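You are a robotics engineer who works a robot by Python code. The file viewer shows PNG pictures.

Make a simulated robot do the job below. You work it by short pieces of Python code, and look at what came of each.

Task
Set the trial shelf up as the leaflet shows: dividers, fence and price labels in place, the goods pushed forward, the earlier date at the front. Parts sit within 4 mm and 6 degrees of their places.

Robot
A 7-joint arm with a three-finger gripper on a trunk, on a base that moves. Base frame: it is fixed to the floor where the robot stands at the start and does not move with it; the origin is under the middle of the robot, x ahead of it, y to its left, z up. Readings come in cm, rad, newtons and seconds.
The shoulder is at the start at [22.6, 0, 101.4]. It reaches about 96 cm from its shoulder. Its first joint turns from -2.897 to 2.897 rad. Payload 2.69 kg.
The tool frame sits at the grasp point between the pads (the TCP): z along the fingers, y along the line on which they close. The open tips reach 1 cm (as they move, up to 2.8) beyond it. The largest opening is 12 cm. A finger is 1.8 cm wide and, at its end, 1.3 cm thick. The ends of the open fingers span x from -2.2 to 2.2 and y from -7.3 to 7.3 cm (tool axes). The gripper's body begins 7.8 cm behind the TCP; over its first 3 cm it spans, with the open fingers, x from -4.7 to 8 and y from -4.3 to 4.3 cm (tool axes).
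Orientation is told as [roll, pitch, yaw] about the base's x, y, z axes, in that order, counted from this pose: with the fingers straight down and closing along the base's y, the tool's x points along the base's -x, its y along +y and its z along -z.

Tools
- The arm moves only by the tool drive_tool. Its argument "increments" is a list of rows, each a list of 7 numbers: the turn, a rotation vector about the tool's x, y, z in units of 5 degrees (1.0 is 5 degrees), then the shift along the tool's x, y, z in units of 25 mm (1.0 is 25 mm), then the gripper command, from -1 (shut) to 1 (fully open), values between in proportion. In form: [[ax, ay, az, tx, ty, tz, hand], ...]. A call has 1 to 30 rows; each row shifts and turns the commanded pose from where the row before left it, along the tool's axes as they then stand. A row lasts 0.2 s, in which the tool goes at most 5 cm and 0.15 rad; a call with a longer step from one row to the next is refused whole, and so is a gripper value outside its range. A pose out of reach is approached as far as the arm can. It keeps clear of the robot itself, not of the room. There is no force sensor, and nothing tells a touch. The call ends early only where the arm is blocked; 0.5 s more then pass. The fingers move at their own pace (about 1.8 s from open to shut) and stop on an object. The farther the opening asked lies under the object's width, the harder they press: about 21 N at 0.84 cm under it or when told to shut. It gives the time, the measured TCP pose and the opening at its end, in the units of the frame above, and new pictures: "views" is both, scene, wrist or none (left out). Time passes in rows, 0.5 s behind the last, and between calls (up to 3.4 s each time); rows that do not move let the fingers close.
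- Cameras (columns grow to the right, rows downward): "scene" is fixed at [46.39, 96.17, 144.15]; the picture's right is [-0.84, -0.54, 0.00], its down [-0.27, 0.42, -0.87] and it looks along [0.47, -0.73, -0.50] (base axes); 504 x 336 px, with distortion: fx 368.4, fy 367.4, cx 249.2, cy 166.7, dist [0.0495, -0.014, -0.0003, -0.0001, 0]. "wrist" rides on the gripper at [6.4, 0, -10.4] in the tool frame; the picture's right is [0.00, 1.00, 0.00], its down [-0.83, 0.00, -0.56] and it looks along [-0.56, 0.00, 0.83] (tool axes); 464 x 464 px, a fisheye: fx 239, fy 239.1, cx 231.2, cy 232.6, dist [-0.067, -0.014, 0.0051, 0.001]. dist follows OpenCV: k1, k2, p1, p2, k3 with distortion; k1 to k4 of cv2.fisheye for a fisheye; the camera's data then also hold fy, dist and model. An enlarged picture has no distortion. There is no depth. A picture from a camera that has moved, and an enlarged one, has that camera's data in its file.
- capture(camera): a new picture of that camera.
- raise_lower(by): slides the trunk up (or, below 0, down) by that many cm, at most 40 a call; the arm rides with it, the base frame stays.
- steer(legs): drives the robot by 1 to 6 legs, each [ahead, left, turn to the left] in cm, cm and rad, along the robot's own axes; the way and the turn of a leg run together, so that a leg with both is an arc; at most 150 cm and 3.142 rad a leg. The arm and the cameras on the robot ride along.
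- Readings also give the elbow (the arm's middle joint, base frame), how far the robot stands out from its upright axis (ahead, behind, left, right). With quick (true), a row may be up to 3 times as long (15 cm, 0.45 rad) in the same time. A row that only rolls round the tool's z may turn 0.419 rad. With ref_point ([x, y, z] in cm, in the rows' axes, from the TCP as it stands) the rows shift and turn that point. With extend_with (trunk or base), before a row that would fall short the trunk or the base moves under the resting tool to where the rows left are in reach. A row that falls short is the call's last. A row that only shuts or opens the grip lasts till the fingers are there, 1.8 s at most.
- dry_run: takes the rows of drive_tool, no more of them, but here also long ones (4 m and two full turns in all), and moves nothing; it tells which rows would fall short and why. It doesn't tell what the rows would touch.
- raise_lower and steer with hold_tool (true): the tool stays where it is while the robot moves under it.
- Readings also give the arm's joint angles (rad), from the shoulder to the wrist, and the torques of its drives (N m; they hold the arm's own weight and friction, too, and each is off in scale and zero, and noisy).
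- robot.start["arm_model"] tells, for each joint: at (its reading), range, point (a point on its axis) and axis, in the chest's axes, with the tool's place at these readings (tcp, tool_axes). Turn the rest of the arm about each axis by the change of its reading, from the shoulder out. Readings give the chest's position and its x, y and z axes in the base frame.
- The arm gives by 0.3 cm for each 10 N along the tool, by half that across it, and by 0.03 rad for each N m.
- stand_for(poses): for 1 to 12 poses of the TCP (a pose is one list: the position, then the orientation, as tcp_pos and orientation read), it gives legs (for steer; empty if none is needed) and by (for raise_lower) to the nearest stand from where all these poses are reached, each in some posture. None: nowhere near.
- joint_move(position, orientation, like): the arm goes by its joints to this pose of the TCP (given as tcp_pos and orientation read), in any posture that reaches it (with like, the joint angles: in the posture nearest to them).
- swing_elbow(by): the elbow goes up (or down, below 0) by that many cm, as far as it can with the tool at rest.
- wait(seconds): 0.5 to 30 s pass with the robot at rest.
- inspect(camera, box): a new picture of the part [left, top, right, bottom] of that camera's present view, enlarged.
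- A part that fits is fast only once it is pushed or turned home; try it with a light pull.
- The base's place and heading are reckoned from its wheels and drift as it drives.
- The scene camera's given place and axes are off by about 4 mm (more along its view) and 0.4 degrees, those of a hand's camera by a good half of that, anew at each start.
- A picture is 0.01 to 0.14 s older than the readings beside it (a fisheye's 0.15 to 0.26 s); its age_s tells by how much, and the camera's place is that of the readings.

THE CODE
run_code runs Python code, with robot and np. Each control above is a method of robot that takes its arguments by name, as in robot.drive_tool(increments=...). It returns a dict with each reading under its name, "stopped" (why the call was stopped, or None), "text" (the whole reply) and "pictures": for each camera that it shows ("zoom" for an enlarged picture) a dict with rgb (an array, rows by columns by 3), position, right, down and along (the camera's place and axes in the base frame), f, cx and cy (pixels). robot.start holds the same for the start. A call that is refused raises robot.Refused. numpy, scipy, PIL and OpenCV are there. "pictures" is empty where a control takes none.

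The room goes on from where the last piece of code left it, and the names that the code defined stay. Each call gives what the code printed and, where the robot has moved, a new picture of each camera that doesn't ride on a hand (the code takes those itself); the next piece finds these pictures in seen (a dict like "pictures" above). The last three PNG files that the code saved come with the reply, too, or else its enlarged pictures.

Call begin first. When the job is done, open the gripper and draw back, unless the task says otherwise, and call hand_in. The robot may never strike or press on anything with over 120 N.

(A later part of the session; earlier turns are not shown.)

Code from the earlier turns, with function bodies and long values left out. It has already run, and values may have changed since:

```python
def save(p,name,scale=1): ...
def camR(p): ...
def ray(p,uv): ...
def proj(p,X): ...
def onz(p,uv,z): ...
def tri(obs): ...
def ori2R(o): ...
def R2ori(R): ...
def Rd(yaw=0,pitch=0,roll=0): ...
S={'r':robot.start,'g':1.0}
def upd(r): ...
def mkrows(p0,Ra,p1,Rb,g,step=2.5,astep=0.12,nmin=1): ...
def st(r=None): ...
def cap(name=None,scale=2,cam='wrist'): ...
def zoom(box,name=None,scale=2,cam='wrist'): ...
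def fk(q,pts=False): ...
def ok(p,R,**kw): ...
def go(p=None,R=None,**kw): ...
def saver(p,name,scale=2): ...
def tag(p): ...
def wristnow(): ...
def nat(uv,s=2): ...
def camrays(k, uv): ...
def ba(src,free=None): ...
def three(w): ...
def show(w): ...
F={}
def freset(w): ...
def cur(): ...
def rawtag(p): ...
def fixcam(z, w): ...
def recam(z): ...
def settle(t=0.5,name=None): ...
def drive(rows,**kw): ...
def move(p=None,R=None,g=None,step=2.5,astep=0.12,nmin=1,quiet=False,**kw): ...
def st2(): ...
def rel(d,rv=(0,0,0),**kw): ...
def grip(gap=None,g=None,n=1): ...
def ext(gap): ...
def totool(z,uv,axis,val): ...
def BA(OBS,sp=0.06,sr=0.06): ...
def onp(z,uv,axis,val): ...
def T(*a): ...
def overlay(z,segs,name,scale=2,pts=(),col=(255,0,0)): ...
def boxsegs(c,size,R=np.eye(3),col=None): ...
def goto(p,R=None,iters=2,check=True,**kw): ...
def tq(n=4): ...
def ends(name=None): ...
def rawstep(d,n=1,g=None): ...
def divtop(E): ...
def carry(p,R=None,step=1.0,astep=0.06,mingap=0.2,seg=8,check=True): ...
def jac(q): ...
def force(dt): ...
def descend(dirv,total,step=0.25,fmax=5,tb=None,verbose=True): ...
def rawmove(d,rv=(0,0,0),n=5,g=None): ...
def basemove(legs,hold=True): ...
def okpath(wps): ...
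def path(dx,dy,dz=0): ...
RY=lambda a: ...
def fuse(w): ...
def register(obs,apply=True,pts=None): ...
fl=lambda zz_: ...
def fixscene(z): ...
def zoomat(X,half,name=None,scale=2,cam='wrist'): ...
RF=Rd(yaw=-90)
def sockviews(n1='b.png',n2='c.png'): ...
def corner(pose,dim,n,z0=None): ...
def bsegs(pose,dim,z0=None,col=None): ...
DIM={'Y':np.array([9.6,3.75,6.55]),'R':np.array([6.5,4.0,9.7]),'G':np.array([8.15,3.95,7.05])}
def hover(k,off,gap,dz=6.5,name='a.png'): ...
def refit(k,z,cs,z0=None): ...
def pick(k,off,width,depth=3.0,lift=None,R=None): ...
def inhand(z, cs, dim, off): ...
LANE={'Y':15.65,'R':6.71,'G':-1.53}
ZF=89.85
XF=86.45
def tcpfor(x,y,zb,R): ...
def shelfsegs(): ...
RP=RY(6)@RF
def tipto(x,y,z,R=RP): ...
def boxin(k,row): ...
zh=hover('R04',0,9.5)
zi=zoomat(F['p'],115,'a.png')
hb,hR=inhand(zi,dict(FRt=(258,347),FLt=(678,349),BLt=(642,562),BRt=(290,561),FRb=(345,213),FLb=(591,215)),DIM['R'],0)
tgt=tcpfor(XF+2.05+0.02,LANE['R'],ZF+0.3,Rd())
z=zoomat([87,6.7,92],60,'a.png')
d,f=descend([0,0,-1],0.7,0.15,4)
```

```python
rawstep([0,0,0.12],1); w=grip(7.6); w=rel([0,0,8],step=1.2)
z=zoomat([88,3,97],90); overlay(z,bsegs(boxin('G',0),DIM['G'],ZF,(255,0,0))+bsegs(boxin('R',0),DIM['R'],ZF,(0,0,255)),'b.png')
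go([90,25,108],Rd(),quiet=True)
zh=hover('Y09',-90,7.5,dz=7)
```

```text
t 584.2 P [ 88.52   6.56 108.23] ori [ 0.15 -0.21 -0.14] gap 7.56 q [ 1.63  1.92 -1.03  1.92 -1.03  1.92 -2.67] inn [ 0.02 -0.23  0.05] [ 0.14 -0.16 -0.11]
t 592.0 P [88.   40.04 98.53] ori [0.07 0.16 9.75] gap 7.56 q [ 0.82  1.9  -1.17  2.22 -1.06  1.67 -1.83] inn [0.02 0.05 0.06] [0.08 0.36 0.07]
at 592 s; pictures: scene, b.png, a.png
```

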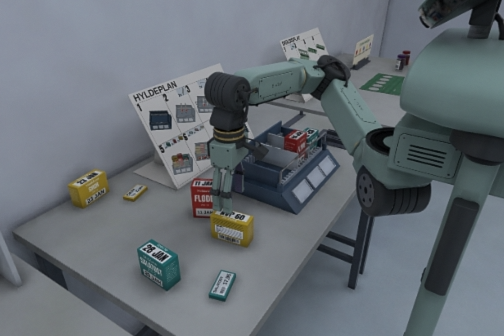

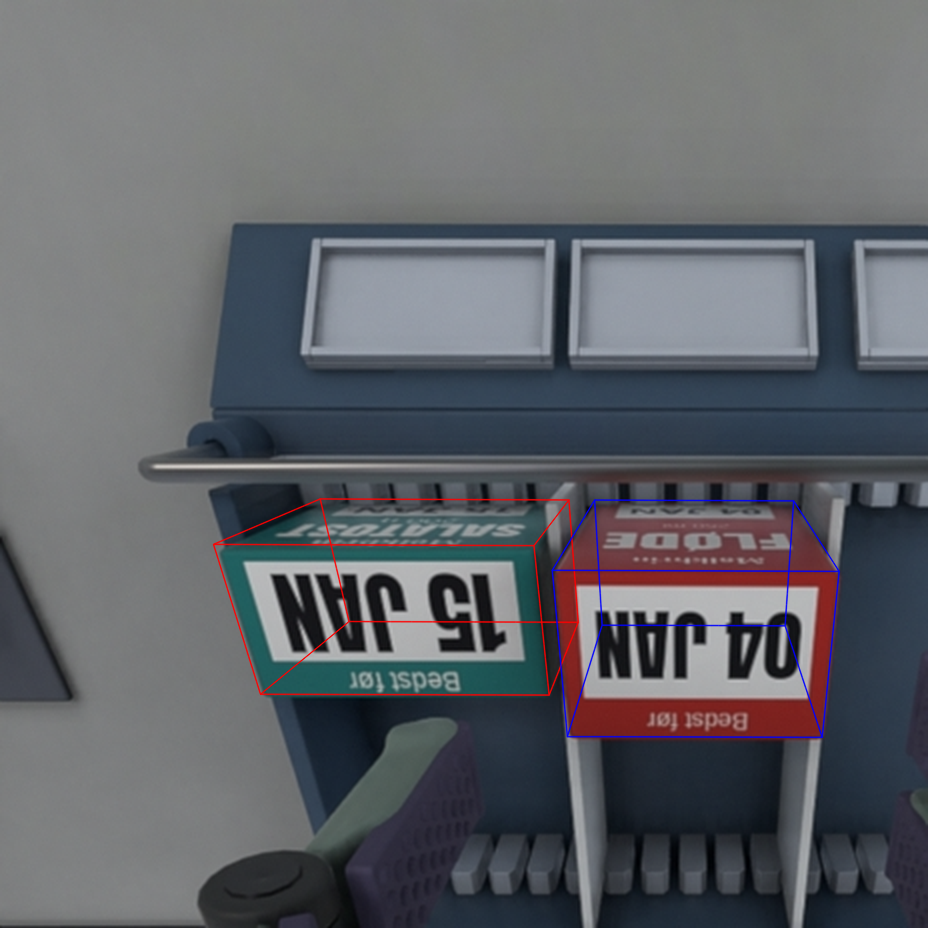

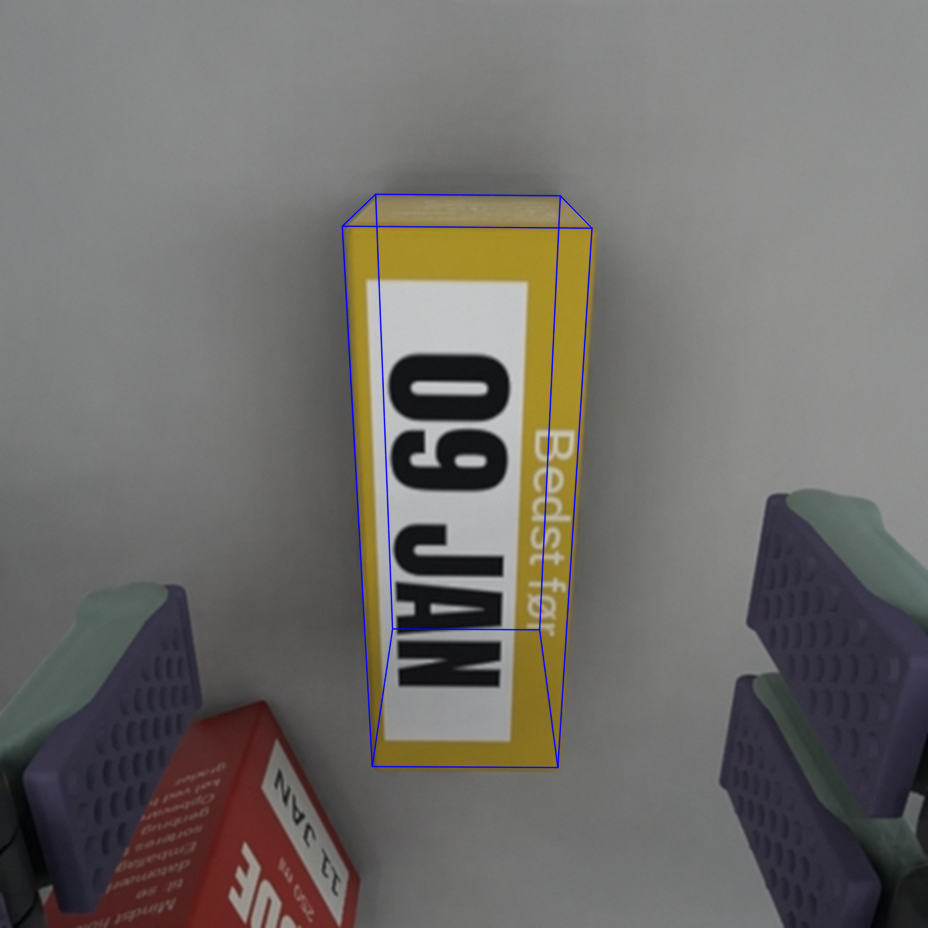

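```python
refit('Y09',zh,dict(FLt=(346,226),BLt=(594,227),BRt=(561,771),FRt=(373,770)))
pick('Y09',-90,3.75)
w=carry([F['p'][0],F['p'][1],105],mingap=3.2); st2()
zi=zoomat(F['p']+F['R']@[0.5,0,0],120,'a.png')
```

```text
Y09 c [88.02 40.07 91.5 ] psi 99.72 w,d 9.69 3.77
t 594.5 P [88.04 40.09 95.01] ori [0.05 0.01 9.71] gap 5.36 q [ 0.82  1.87 -1.25  2.27 -1.14  1.61 -1.81] inn [0.03 0.05 0.04] [ 0.11  0.04 -0.04]
t 597.0 P [88.05 40.06 91.28] ori [ 0.03 -0.01  9.72] gap 5.36 q [ 0.82  1.84 -1.34  2.31 -1.22  1.55 -1.8 ] inn [ 0.08 -0.04 -0.04] [ 0.08 -0.01 -0.01]
gap 3.82
t 602.3 P [88.1  40.04 92.8 ] ori [ 0.05 -0.03  9.7 ] gap 3.82 q [ 0.83  1.85 -1.3   2.29 -1.19  1.58 -1.81] inn [ 0.13 -0.06  0.06] [ 0.06 -0.03 -0.05]
t 606.9 P [ 88.07  40.06 105.01] ori [ 0.09 -0.02  9.75] gap 3.82 q [ 0.82  1.98 -1.05  2.11 -0.95  1.76 -1.86] inn [-0.04  0.03  0.01] [0.05 0.02 0.06]
at 607 s; pictures: scene, a.png
```

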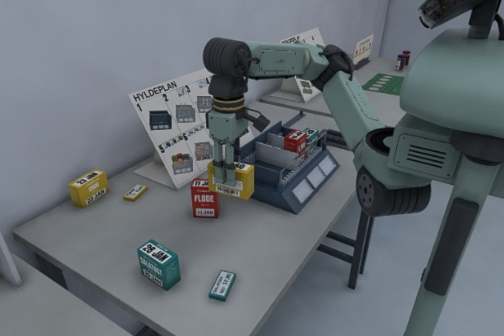

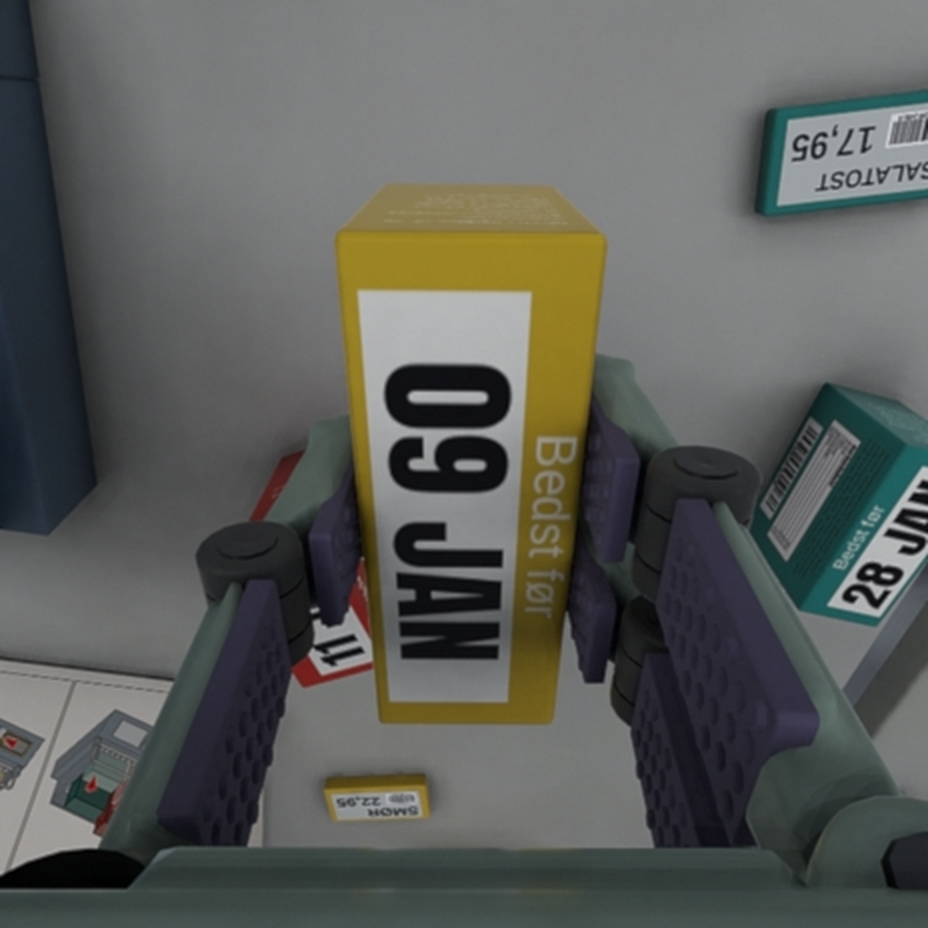

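```python
DIM['Y']=np.array([9.68,3.82,6.6])
hb,hR=inhand(zi,dict(FLt=(334,233),BLt=(607,235),BRt=(553,724),FRt=(380,723),FLb=(386,184),BLb=(556,185)),DIM['Y'],-90)
carry([89.5,28,105],RF,step=1.5,astep=0.08,mingap=3.2)
carry(tcpfor(89.5,LANE['Y'],98.3,RF),RF,step=1.2,mingap=3.2)
w=goto(tcpfor(89.5,LANE['Y'],96.3,RF),RF,step=0.7)
z=zoomat([89.5,19,95],70); overlay(z,shelfsegs(),'a.png'); zY=z
z=zoomat([90,15,96],26,cam='scene'); overlay(z,shelfsegs()+boxsegs(F['p']+F['R']@hb+[0,0,3.3],[3.82,9.68,6.6],col=(255,0,0)),'b.png');
```

```text
in hand [0.09 0.05 6.25] [-0.1   0.03  0.1 ] rms 0.43
t 622.0 P [ 89.45  15.56 102.52] ori [  0.01   0.03 -90.04] gap 3.82 q [ 1.49  1.86 -1.07  2.12 -1.05  1.81 -0.8 ] inn [-0.01  0.01 -0.08] [ 0.08 -0.02 -0.13]
at 622 s; pictures: scene, a.png, b.png
```

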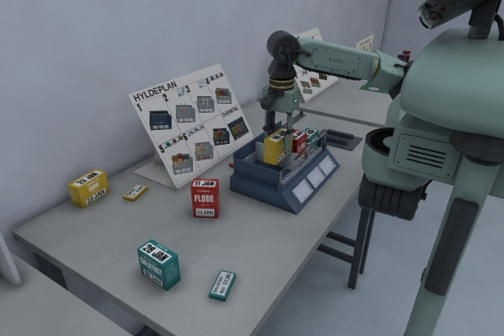

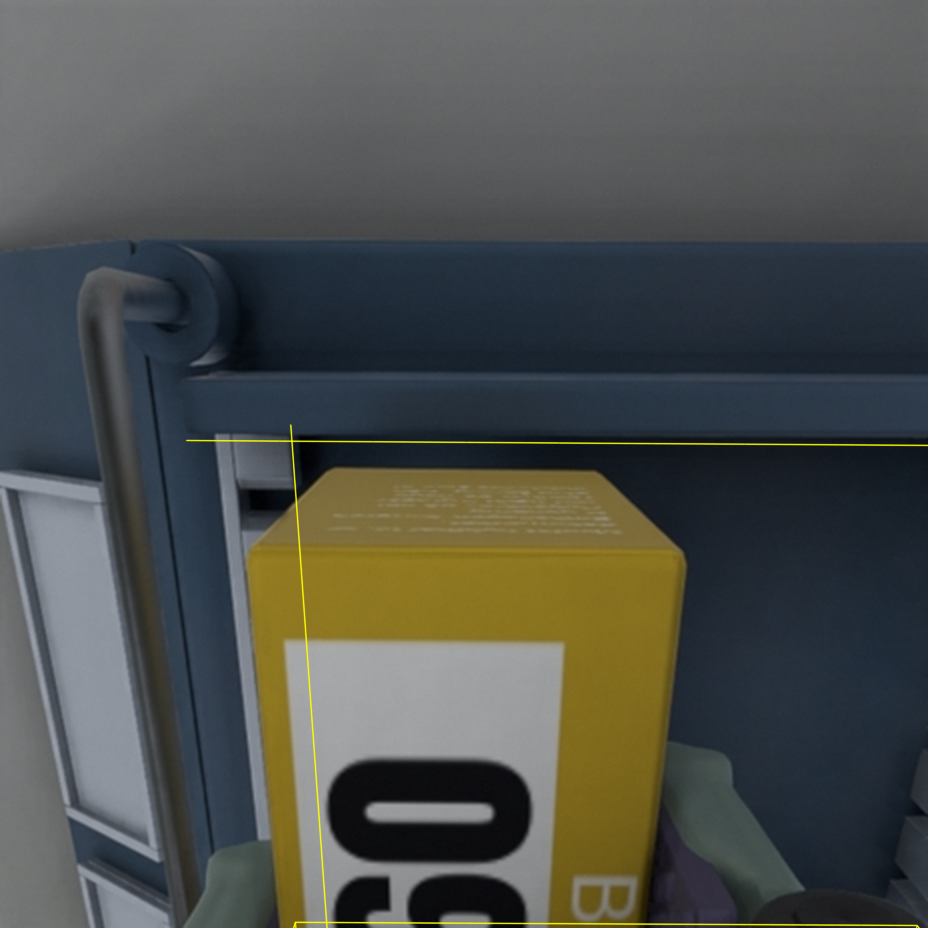

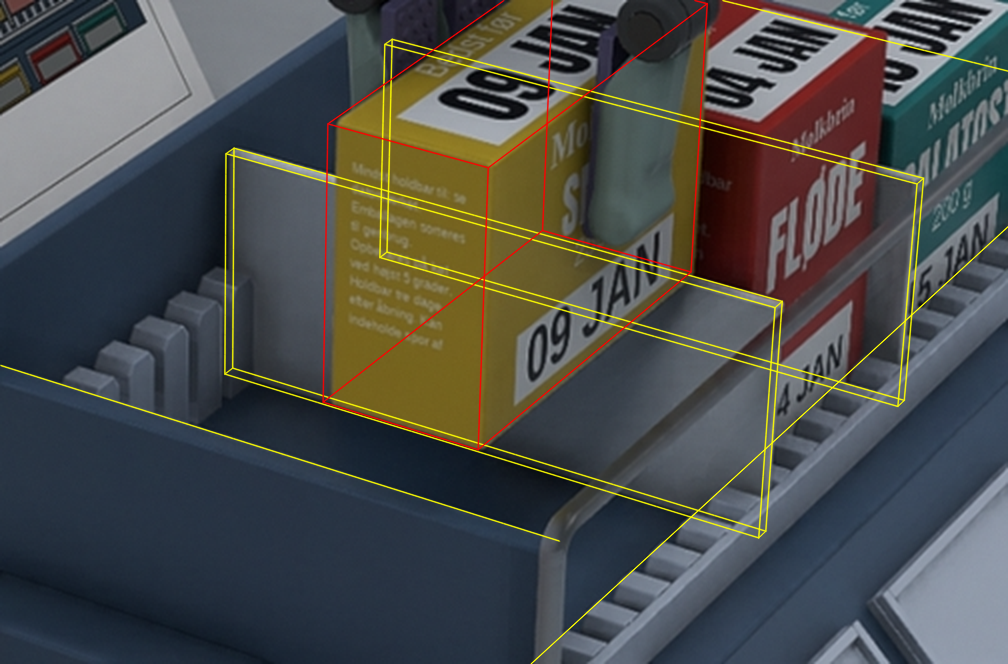

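```python
rawstep([0,0.05,0])
d,f=descend([0,0,-1],6.9,0.35,4,verbose=False); print(d,f,S['r']['tcp_pos'])
zoomat([90,15,94],26,'a.png',cam='scene');
```

```text
6.649999999999998 [-0.29 -2.17  8.44  0.15  0.13  0.03] [88.99, 15.77, 96.3]
at 643 s; pictures: scene, a.png
```

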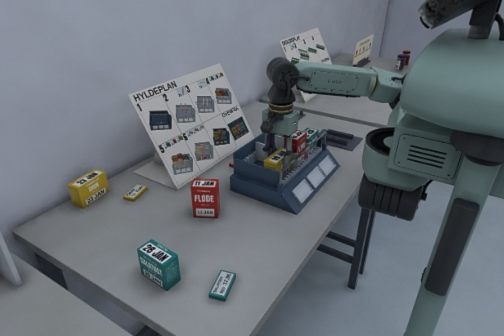

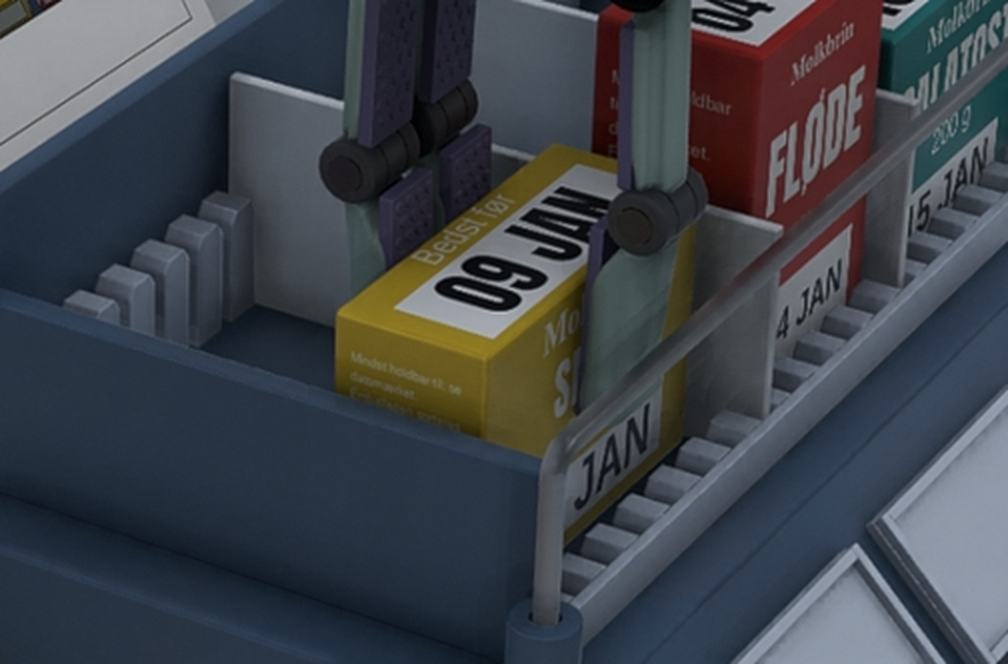

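```python
rawstep([0,0,0.35],2); w=grip(4.55); w=rel([0,0,5],step=1.0)
grip(g=-1)
goto(tipto(93.6,LANE['Y'],98.5),RP,iters=1)
w=goto(tipto(93.6,LANE['Y'],90.35),RP,iters=1,step=1.0)
d,f=descend([-1,0,0],2.0,0.2,3.5,verbose=False); print(d,f)
w=settle(); print('tip',F['p']+F['R']@[0,0,2.56])
z=zoomat([90,15,94],26,cam='scene'); overlay(z,bsegs(boxin('Y',0),DIM['Y'],ZF,(255,0,0)),'a.png');
```

```text
innovation [-0.11  0.12  0.06] [0.05 0.01 0.44]
t 646.6 P [ 89.27  15.67 101.24] ori [  0.     0.05 -89.63] gap 4.55 q [ 1.5   1.85 -1.09  2.15 -1.06  1.79 -0.81] inn [-0.11 -0.09 -0.05] [-0.04 -0.   -0.05]
t 650.3 P [ 93.87  15.63 101.06] ori [ -5.99  -0.07 -90.04] gap 0.0 q [ 1.33  1.89 -1.22  1.95 -1.07  1.84 -0.85] inn [-0.   -0.06  0.02] [-0.16 -0.02 -0.08]
t 654.0 P [93.87 15.65 92.88] ori [ -6.01  -0.09 -90.04] gap 0.0 q [ 1.35  1.79 -1.36  2.06 -1.21  1.73 -0.82] inn [ 0.01 -0.   -0.04] [-0.2   0.01 -0.08]
1.9999999999999998 [ 0.93 -0.9   2.08  0.12 -0.13  0.  ]
tip [91.61 15.65 90.34]
at 666 s; pictures: scene, a.png
```

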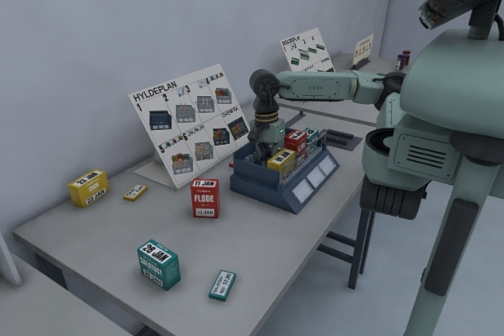

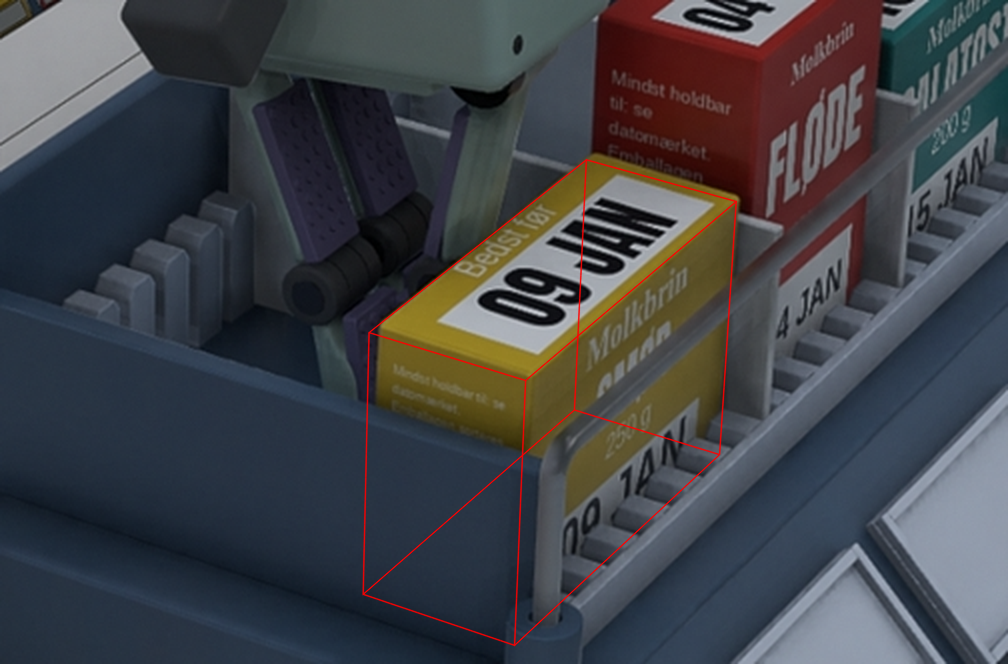

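```python
rawstep([0.9,0,0],5); settle(); w=rel([0.5,0,12],step=1.5)
w=go([90,12,108],Rd(yaw=-90),g=0.25)
z=zoomat([88,10,96],110); overlay(z,sum([bsegs(boxin(k,0),DIM[k],ZF,(0,0,255)) for k in 'YRG'],[]),'b.png')
go([93,45,108],Rd(yaw=-150),quiet=True)
zh=hover('G28',-90,7.5,dz=7)
```

```text
t 670.5 P [ 93.23  15.55 104.97] ori [ -6.02  -0.19 -90.07] gap 0.0 q [ 1.34  1.93 -1.15  1.9  -1.01  1.9  -0.85] inn [-0.09 -0.1   0.1 ] [-0.03 -0.04  0.04]
t 672.1 P [ 89.98  11.96 107.89] ori [ -0.11   0.11 -90.08] gap 7.48 q [ 1.5   1.9  -1.    1.96 -1.02  1.93 -0.92] inn [-0.03 -0.06 -0.16] [ 0.14  0.14 -0.1 ]
innovation [ 0.05 -0.05  0.2 ] [ 0.41 -0.09 -0.21]
innovation [-0.07  0.01 -0.14] [-0.28  0.02  0.38]
t 680.6 P [93.47 58.66 98.91] ori [  0.28  -0.   176.11] gap 7.48 q [ 0.23  1.96 -1.4   1.74 -1.16  1.66  1.62] inn [-0.07  0.01 -0.14] [-0.28  0.02  0.38]
at 681 s; pictures: scene, b.png, a.png
```

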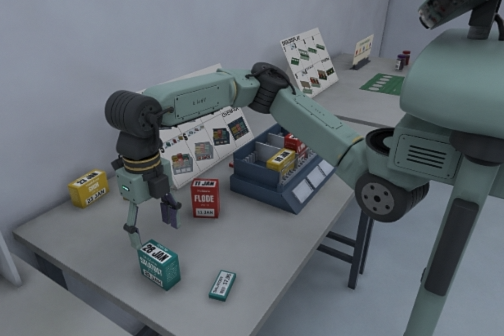

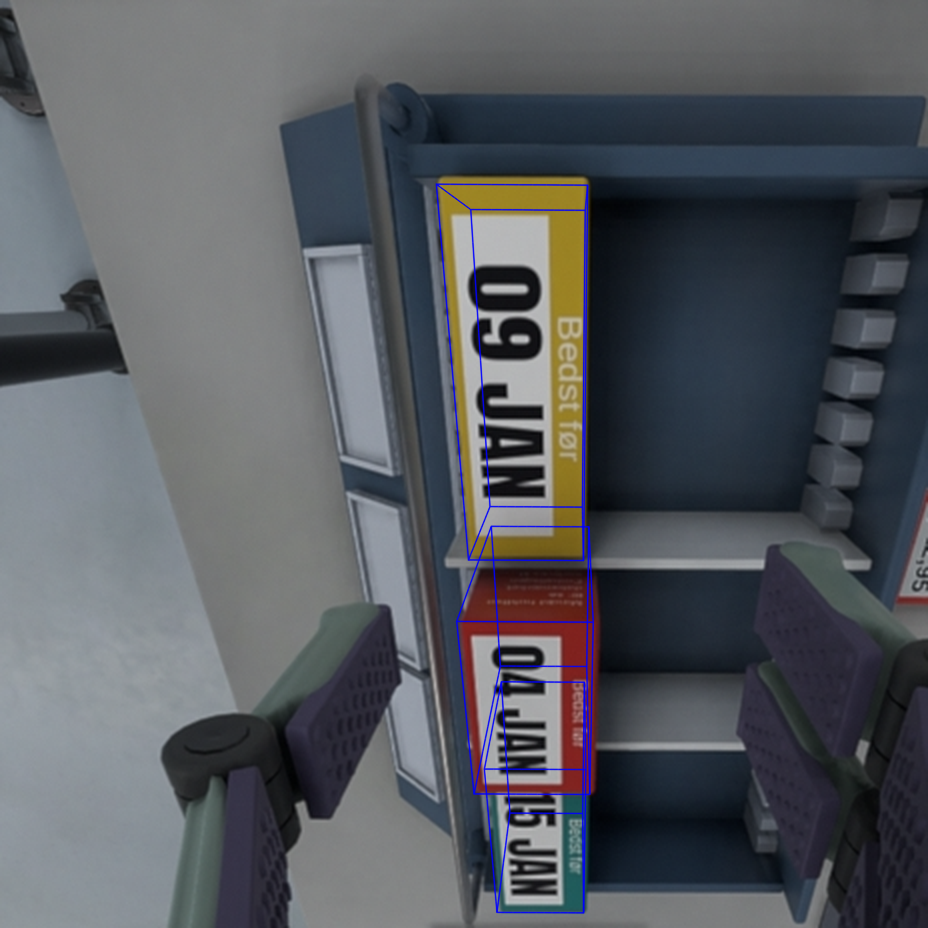

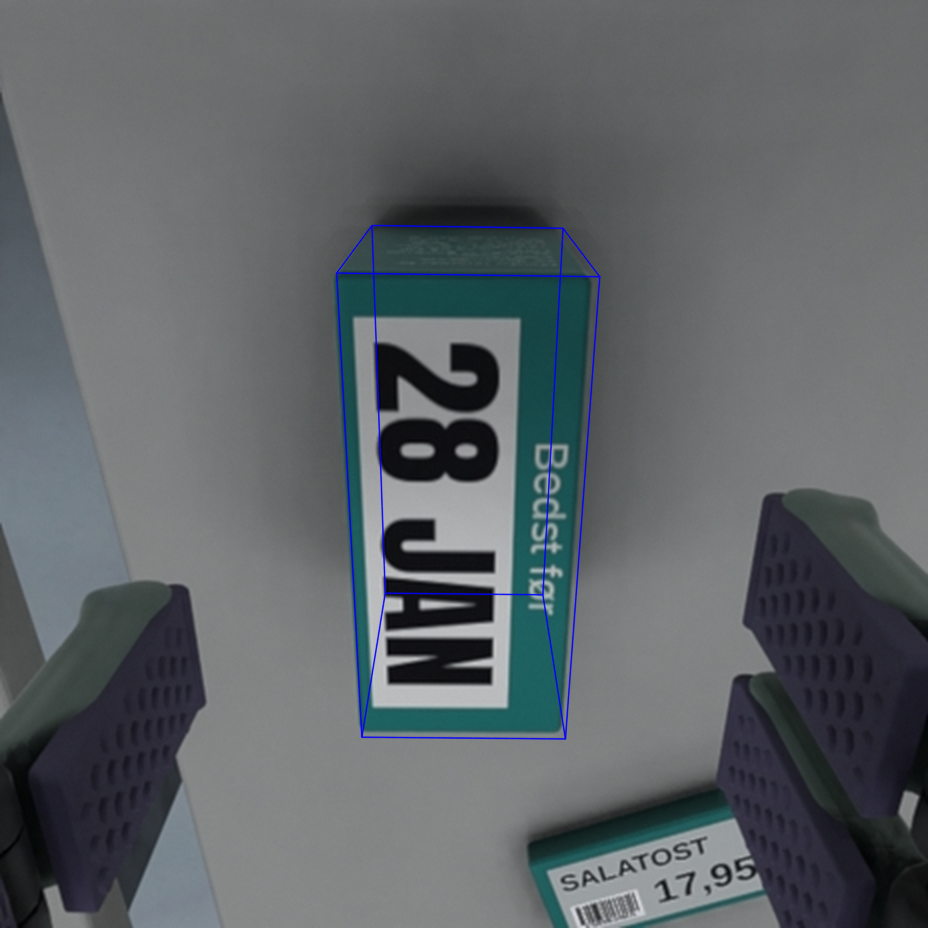

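```python
refit('G28',zh,dict(FLt=(335,272),BLt=(591,275),BRt=(560,732),FRt=(361,732)))
pick('G28',-90,4.0,depth=2.3)
w=carry([F['p'][0],F['p'][1],107],mingap=3.3); st2()
zi=zoomat(F['p'],115,'a.png')
```

```text
G28 c [93.62 58.71 92.05] psi -94.13 w,d 8.09 3.9
innovation [0.12 0.04 0.07] [ 0.3  -0.09 -0.29]
t 682.9 P [93.63 58.67 95.53] ori [ -0.01  -0.16 175.99] gap 5.56 q [ 0.24  1.92 -1.45  1.78 -1.2   1.61  1.64] inn [ 0.02 -0.09 -0.02] [0.04 0.3  0.22]
innovation [ 0.02  0.14 -0.01] [-0.13 -0.35  0.24]
t 685.2 P [93.63 58.86 92.53] ori [  0.1    0.36 176.11] gap 5.56 q [ 0.23  1.89 -1.5   1.82 -1.25  1.56  1.66] inn [ 0.02  0.14 -0.01] [-0.13 -0.35  0.24]
innovation [-0.02  0.02  0.02] [ 0.05  0.   -0.48]
gap 3.97
t 690.4 P [93.55 58.83 94.07] ori [  0.05   0.37 175.62] gap 3.97 q [ 0.23  1.91 -1.48  1.8  -1.23  1.58  1.66] inn [-0.11 -0.08  0.03] [ 0.   -0.02 -0.01]
t 695.1 P [ 93.68  58.81 106.94] ori [  0.08   0.39 175.59] gap 3.97 q [ 0.2   2.05 -1.32  1.6  -1.08  1.78  1.59] inn [ 0.15 -0.04 -0.07] [-0.04 -0.02 -0.05]
at 695 s; pictures: scene, a.png
```

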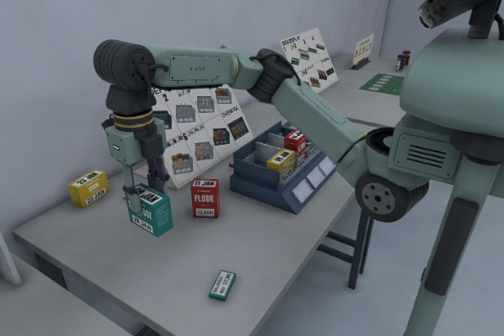

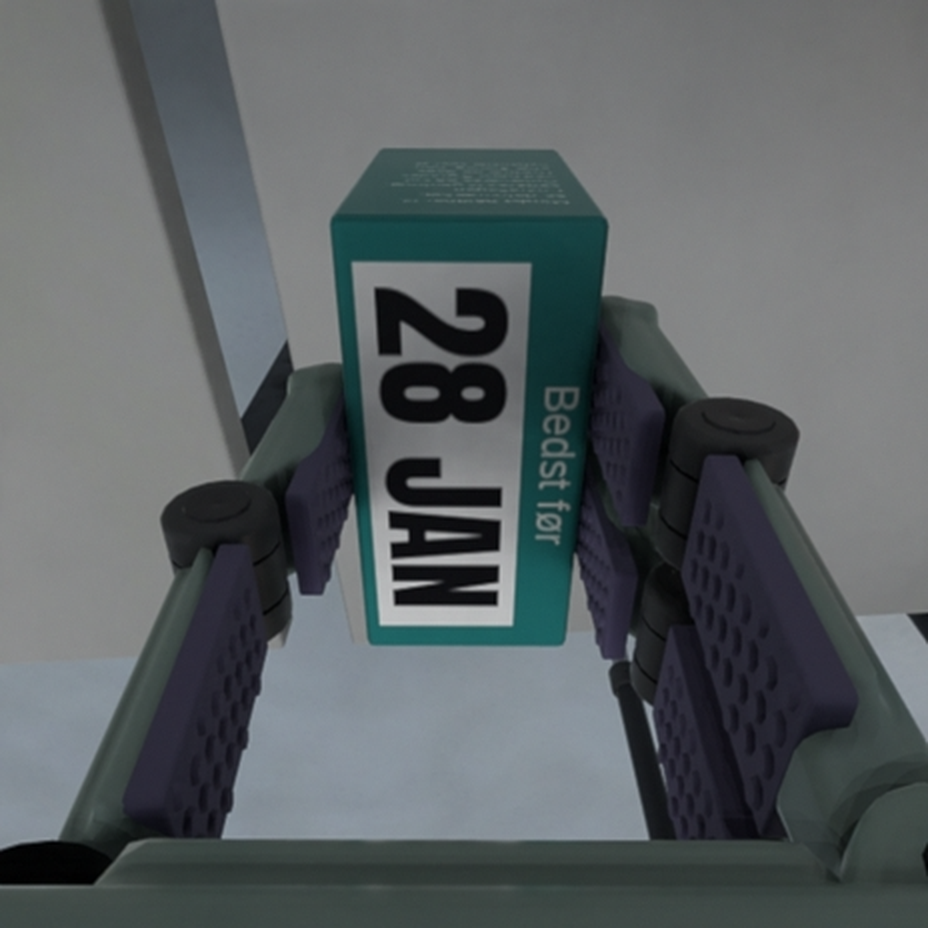

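```python
hb,hR=inhand(zi,dict(FLt=(330,218),BLt=(608,220),BRt=(565,646),FRt=(369,645),FLb=(382,149),BLb=(556,150)),DIM['G'],-90)
carry([92,50,108.5],Rd(yaw=-130),step=1.5,astep=0.08,mingap=3.3)
carry([94.3,25,108.5],RF,step=1.5,astep=0.08,mingap=3.3)
carry(tcpfor(94.35,LANE['G'],101,RF),RF,step=1.5,mingap=3.3)
w=goto(tcpfor(94.35,LANE['G'],96.4,RF),RF,step=0.8)
z=zoomat([94,1,95],100); overlay(z,shelfsegs(),'a.png')
z=zoomat([93,-1.5,97],26,cam='scene'); overlay(z,boxsegs(F['p']+F['R']@hb+[0,0,3.55],[4,8.2,7.1],col=(255,0,0)),'b.png');
```

```text
in hand [-0.04  0.03  7.69] [ 0.05 -0.23 -0.03] rms 0.49
innovation [ 0.11  0.27 -0.17] [ 0.09 -0.14 -0.2 ]
t 715.9 P [ 94.31  -1.51 104.09] ori [  0.04   0.03 -90.08] gap 3.97 q [ 1.56  1.9  -1.23  1.69 -1.19  1.85 -1.33] inn [-0.05 -0.07  0.01] [ 0.08 -0.12 -0.22]
at 716 s; pictures: scene, a.png, b.png
```

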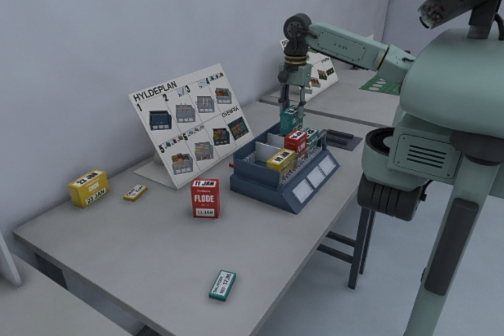

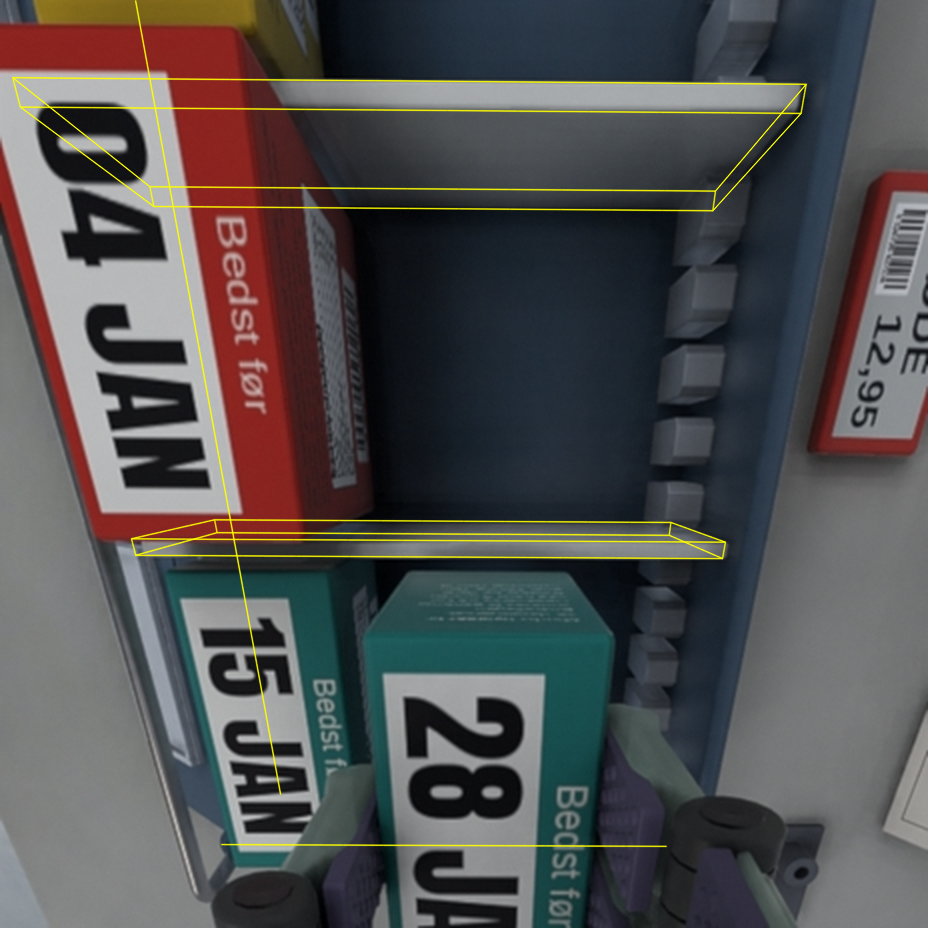

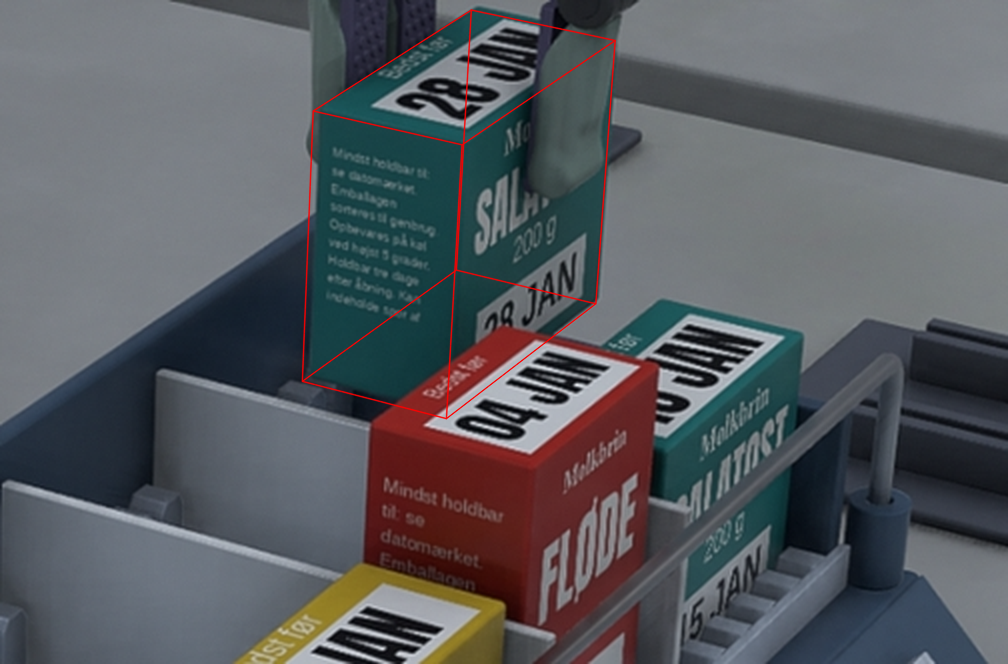

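```python
d,f=descend([0,0,-1],7.0,0.35,4,verbose=False); print(d,f,S['r']['tcp_pos'])
rawstep([0,0,0.25],2); w=settle(name='a.png'); print(F['p']+F['R']@hb)
zoomat([93,-1.5,96],20,'b.png',cam='scene');
```

```text
6.999999999999997 [-0.93  0.42 11.41  0.12  0.16 -0.03] [94.16, -1.36, 97.62]
innovation [ 0.15 -0.02  0.26] [ 0.19  0.04 -0.14]
[94.48 -1.54 89.91]
at 739 s; pictures: scene, a.png, b.png
```

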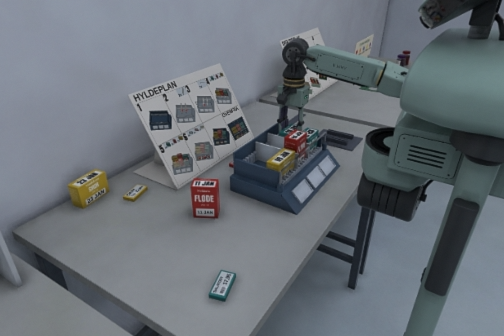

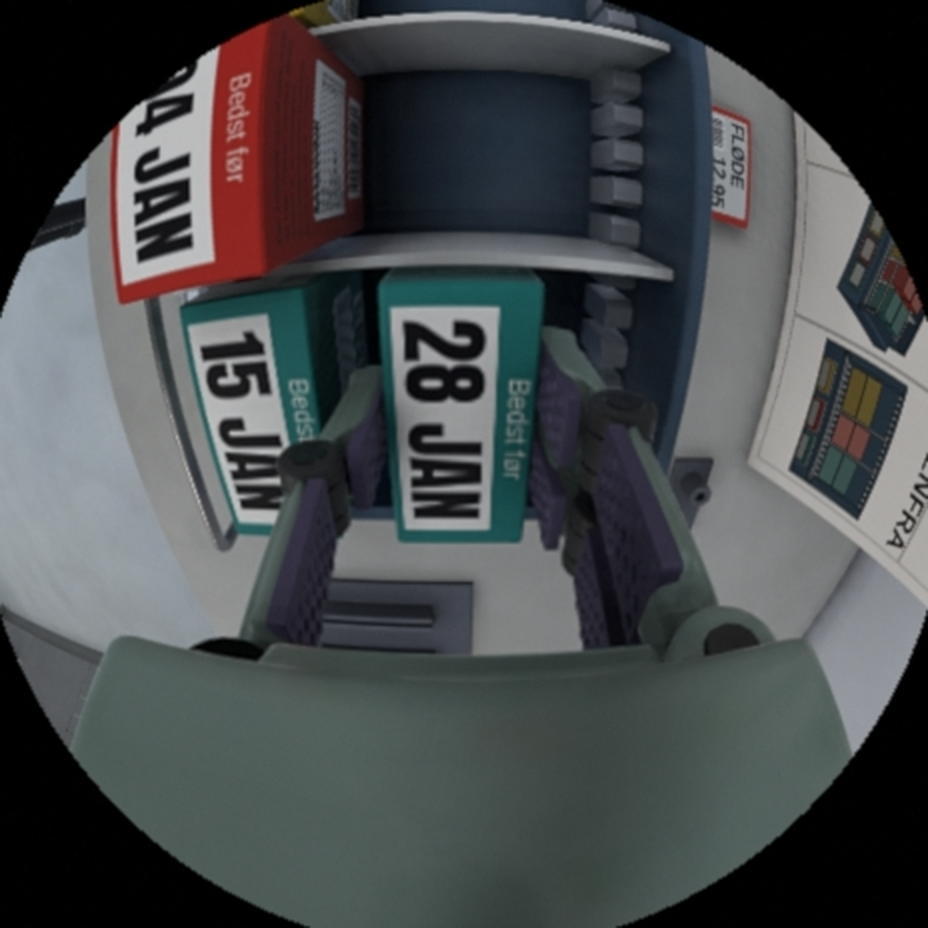

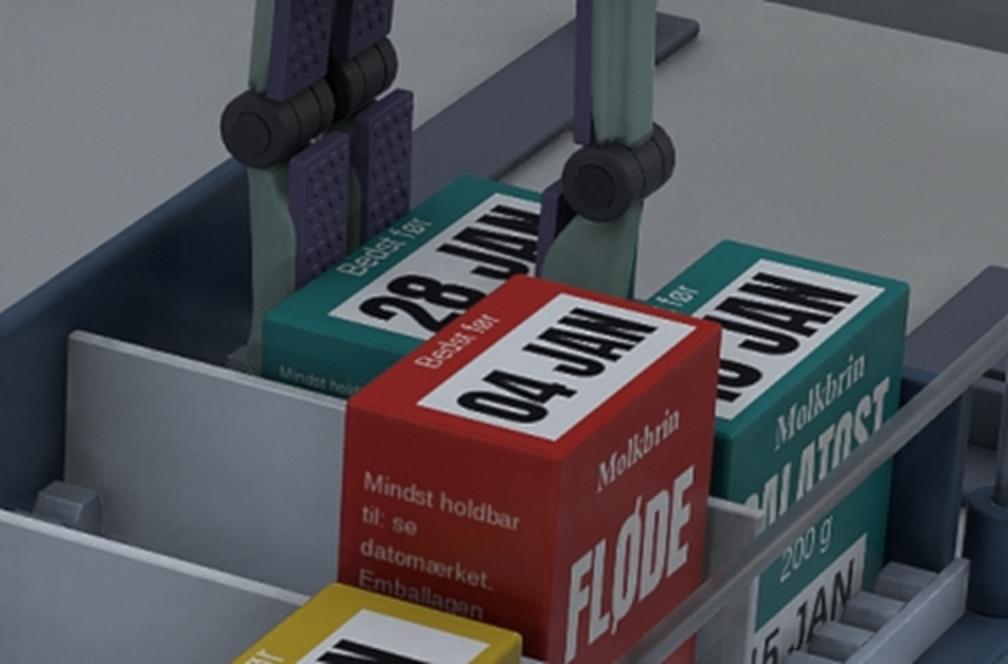

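```python
rawstep([0,0,0.3],2); rawstep([-0.3,0,0],2); rawstep([0,0,-0.15],1); w=settle(); print(F['p']+F['R']@hb)
w=grip(4.45); rawstep([0.08,0,0]); w=rel([0,0,5],step=0.7)
z=zoomat([92.5,-1.5,97],90); zG=z; overlay(z,bsegs(boxin('G',0),DIM['G'],ZF,(255,0,0)),'a.png');
```

```text
[94.11 -1.58 89.96]
innovation [-0.02 -0.03 -0.24] [0.01 0.08 0.48]
t 744.9 P [ 94.16  -1.5  102.41] ori [ -0.18   0.24 -89.77] gap 4.53 q [ 1.57  1.87 -1.25  1.72 -1.21  1.83 -1.33] inn [ 0.01  0.15 -0.01] [0.03 0.02 0.  ]
at 745 s; pictures: scene, a.png
```

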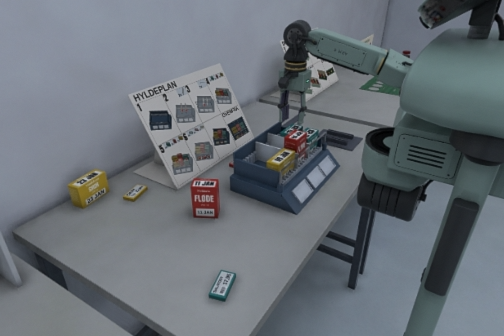

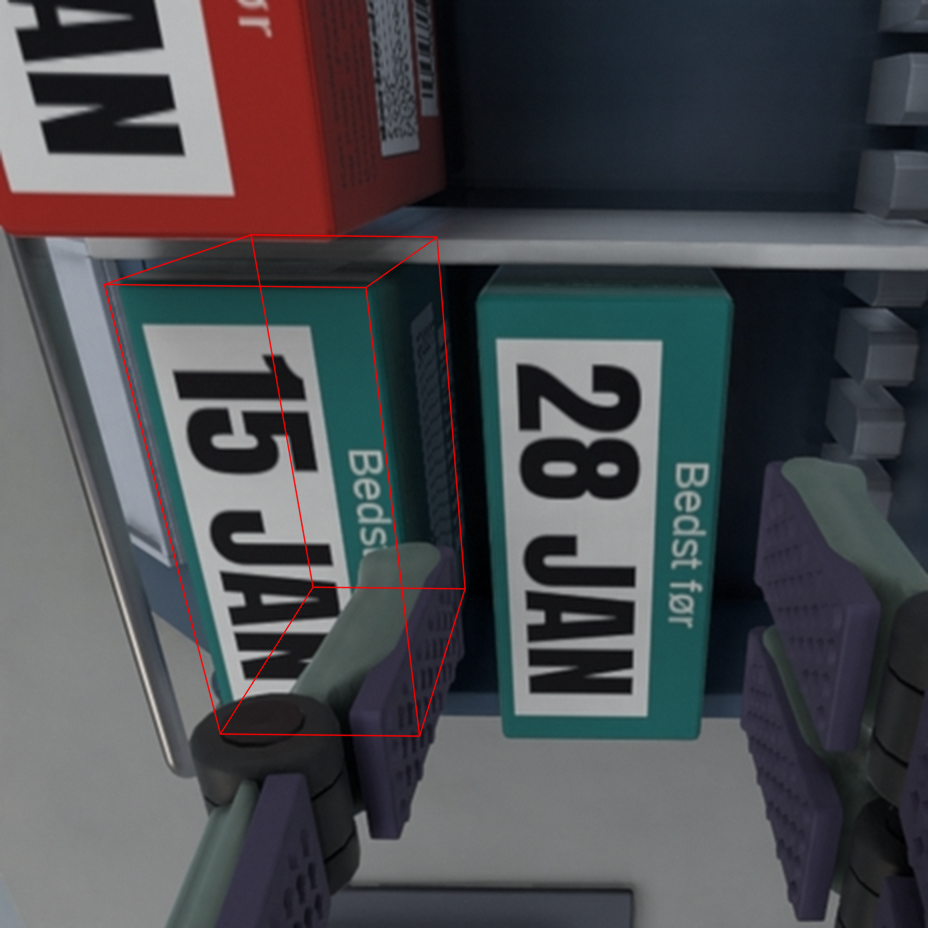

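```python
print(onp(zG,(734,297),2,96.95),onp(zG,(699,739),2,96.95),onp(zG,(477,295),2,96.95),onp(zG,(366,288),2,96.95))
grip(g=-1)
RP5=RY(5)@RF
w=goto(tipto(98.0,LANE['G'],98.2,RP5),RP5,iters=2)
d,f=descend([0,0,-1],4.7,0.5,3.5,verbose=False); print(d,f); assert d>4.6
d,f=descend([-1,0,0],0.8,0.2,3.5,verbose=False); print(d,f)
d,f=descend([-0.1,0,-1],2.0,0.4,3.5,verbose=False); print(d,f)
w=settle(name='a.png'); print('tip',F['p']+F['R']@[0,0,2.56])
zoomat([93,-1.5,96],22,'b.png',cam='scene');
```

```text
[96.1   2.5  96.95] [96.08 -5.64 96.95] [92.15  2.48 96.95] [90.46  2.56 96.95]
t 749.5 P [ 98.24  -1.52 100.74] ori [ -5.04  -0.06 -90.07] gap 0.0 q [ 1.41  1.88 -1.35  1.56 -1.24  1.87 -1.35] inn [ 0.05  0.02 -0.03] [-0.17  0.12 -0.19]
4.7 [ 0.18 -0.36 -0.01  0.09  0.04  0.01]
0.8 [ 0.42  0.14  0.48 -0.04 -0.07  0.01]
2.0 [ 1.47 -0.2   1.13  0.07  0.29 -0.  ]
tip [96.95 -1.64 91.56]
at 773 s; pictures: scene, a.png, b.png
```

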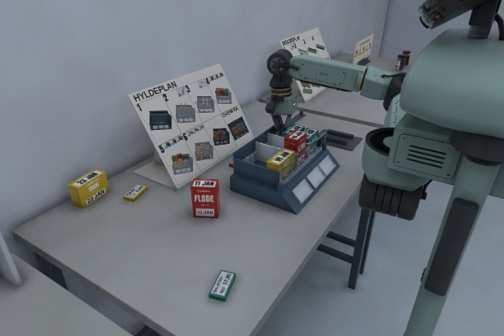

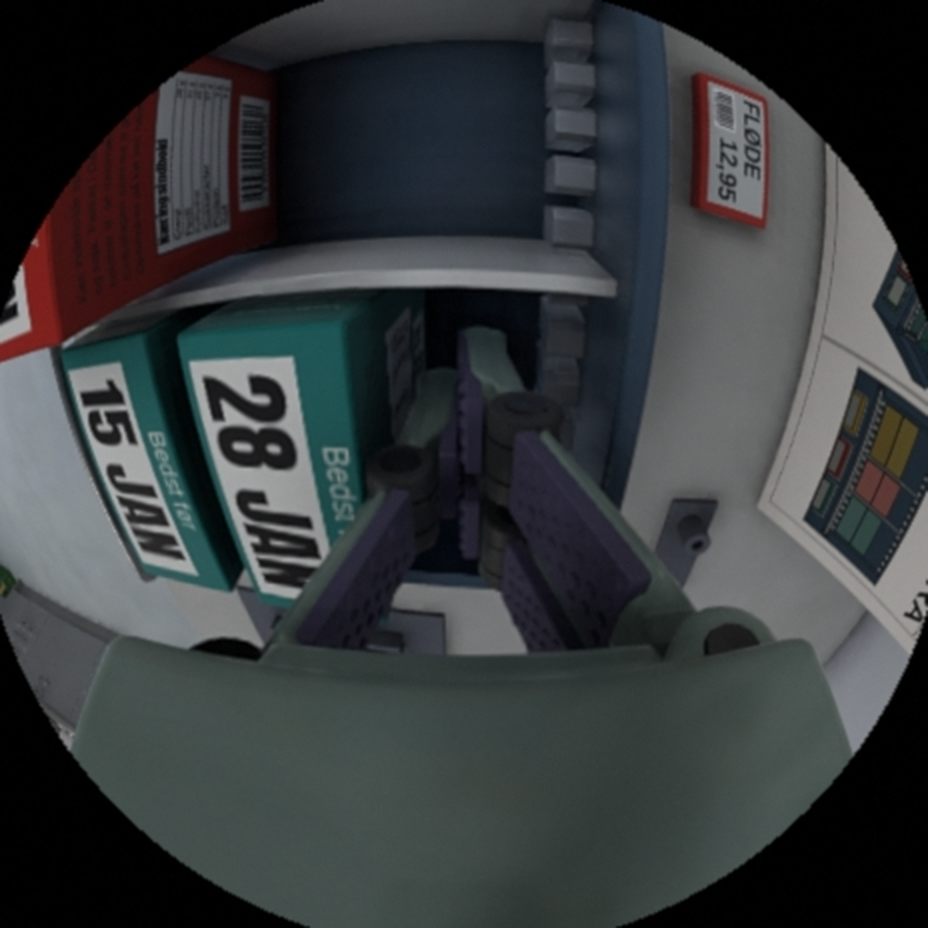

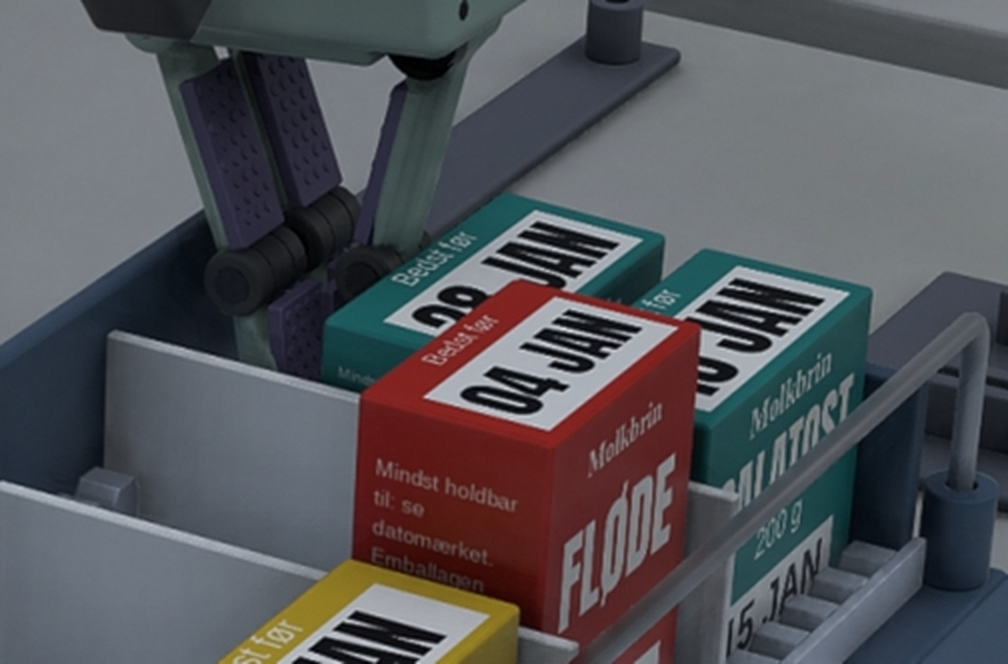

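```python
rawstep([-0.2,0.08,-1.1],4)
d,f=descend([-1,0,0],1.15,0.15,3.5,verbose=True)
w=settle(); print('tip',F['p']+F['R']@[0,0,2.56])
z=zoomat([93,-1.5,96],22,cam='scene'); overlay(z,bsegs(boxin('G',0),DIM['G'],ZF,(255,0,0))+bsegs(boxin('G',1),DIM['G'],ZF,(255,0,0)),'a.png');
```

```text
0.15 cmd [96.82 -1.55 93.01] tcp [96.62 -1.52 92.96] F [ 0.48 -0.11  0.41 -0.04  0.05  0.  ] gap 0.0
0.3 cmd [96.67 -1.55 93.01] tcp [96.5  -1.43 93.02] F [-0.17  0.43  0.13 -0.04  0.01  0.  ] gap 0.0
0.45 cmd [96.52 -1.55 93.01] tcp [96.11 -1.24 92.86] F [-0.55 -0.29  0.44  0.03 -0.18  0.01] gap 0.0
0.6 cmd [96.37 -1.55 93.01] tcp [96.11 -1.33 92.97] F [ 1.71  1.24 -0.45 -0.03 -0.02 -0.02] gap 0.0
0.75 cmd [96.22 -1.55 93.01] tcp [96.1  -1.44 92.92] F [ 2.02  0.23  0.96 -0.14  0.01 -0.01] gap 0.0
0.9 cmd [96.07 -1.55 93.01] tcp [95.84 -1.44 93.08] F [ 2.82  0.76  0.77 -0.09  0.02  0.02] gap 0.0
1.05 cmd [95.92 -1.55 93.01] tcp [95.8  -1.44 93.08] F [ 4.56 -0.42  1.9  -0.1   0.21  0.03] gap 0.0
tip [95.74 -1.49 90.47]
at 782 s; pictures: scene, a.png
```

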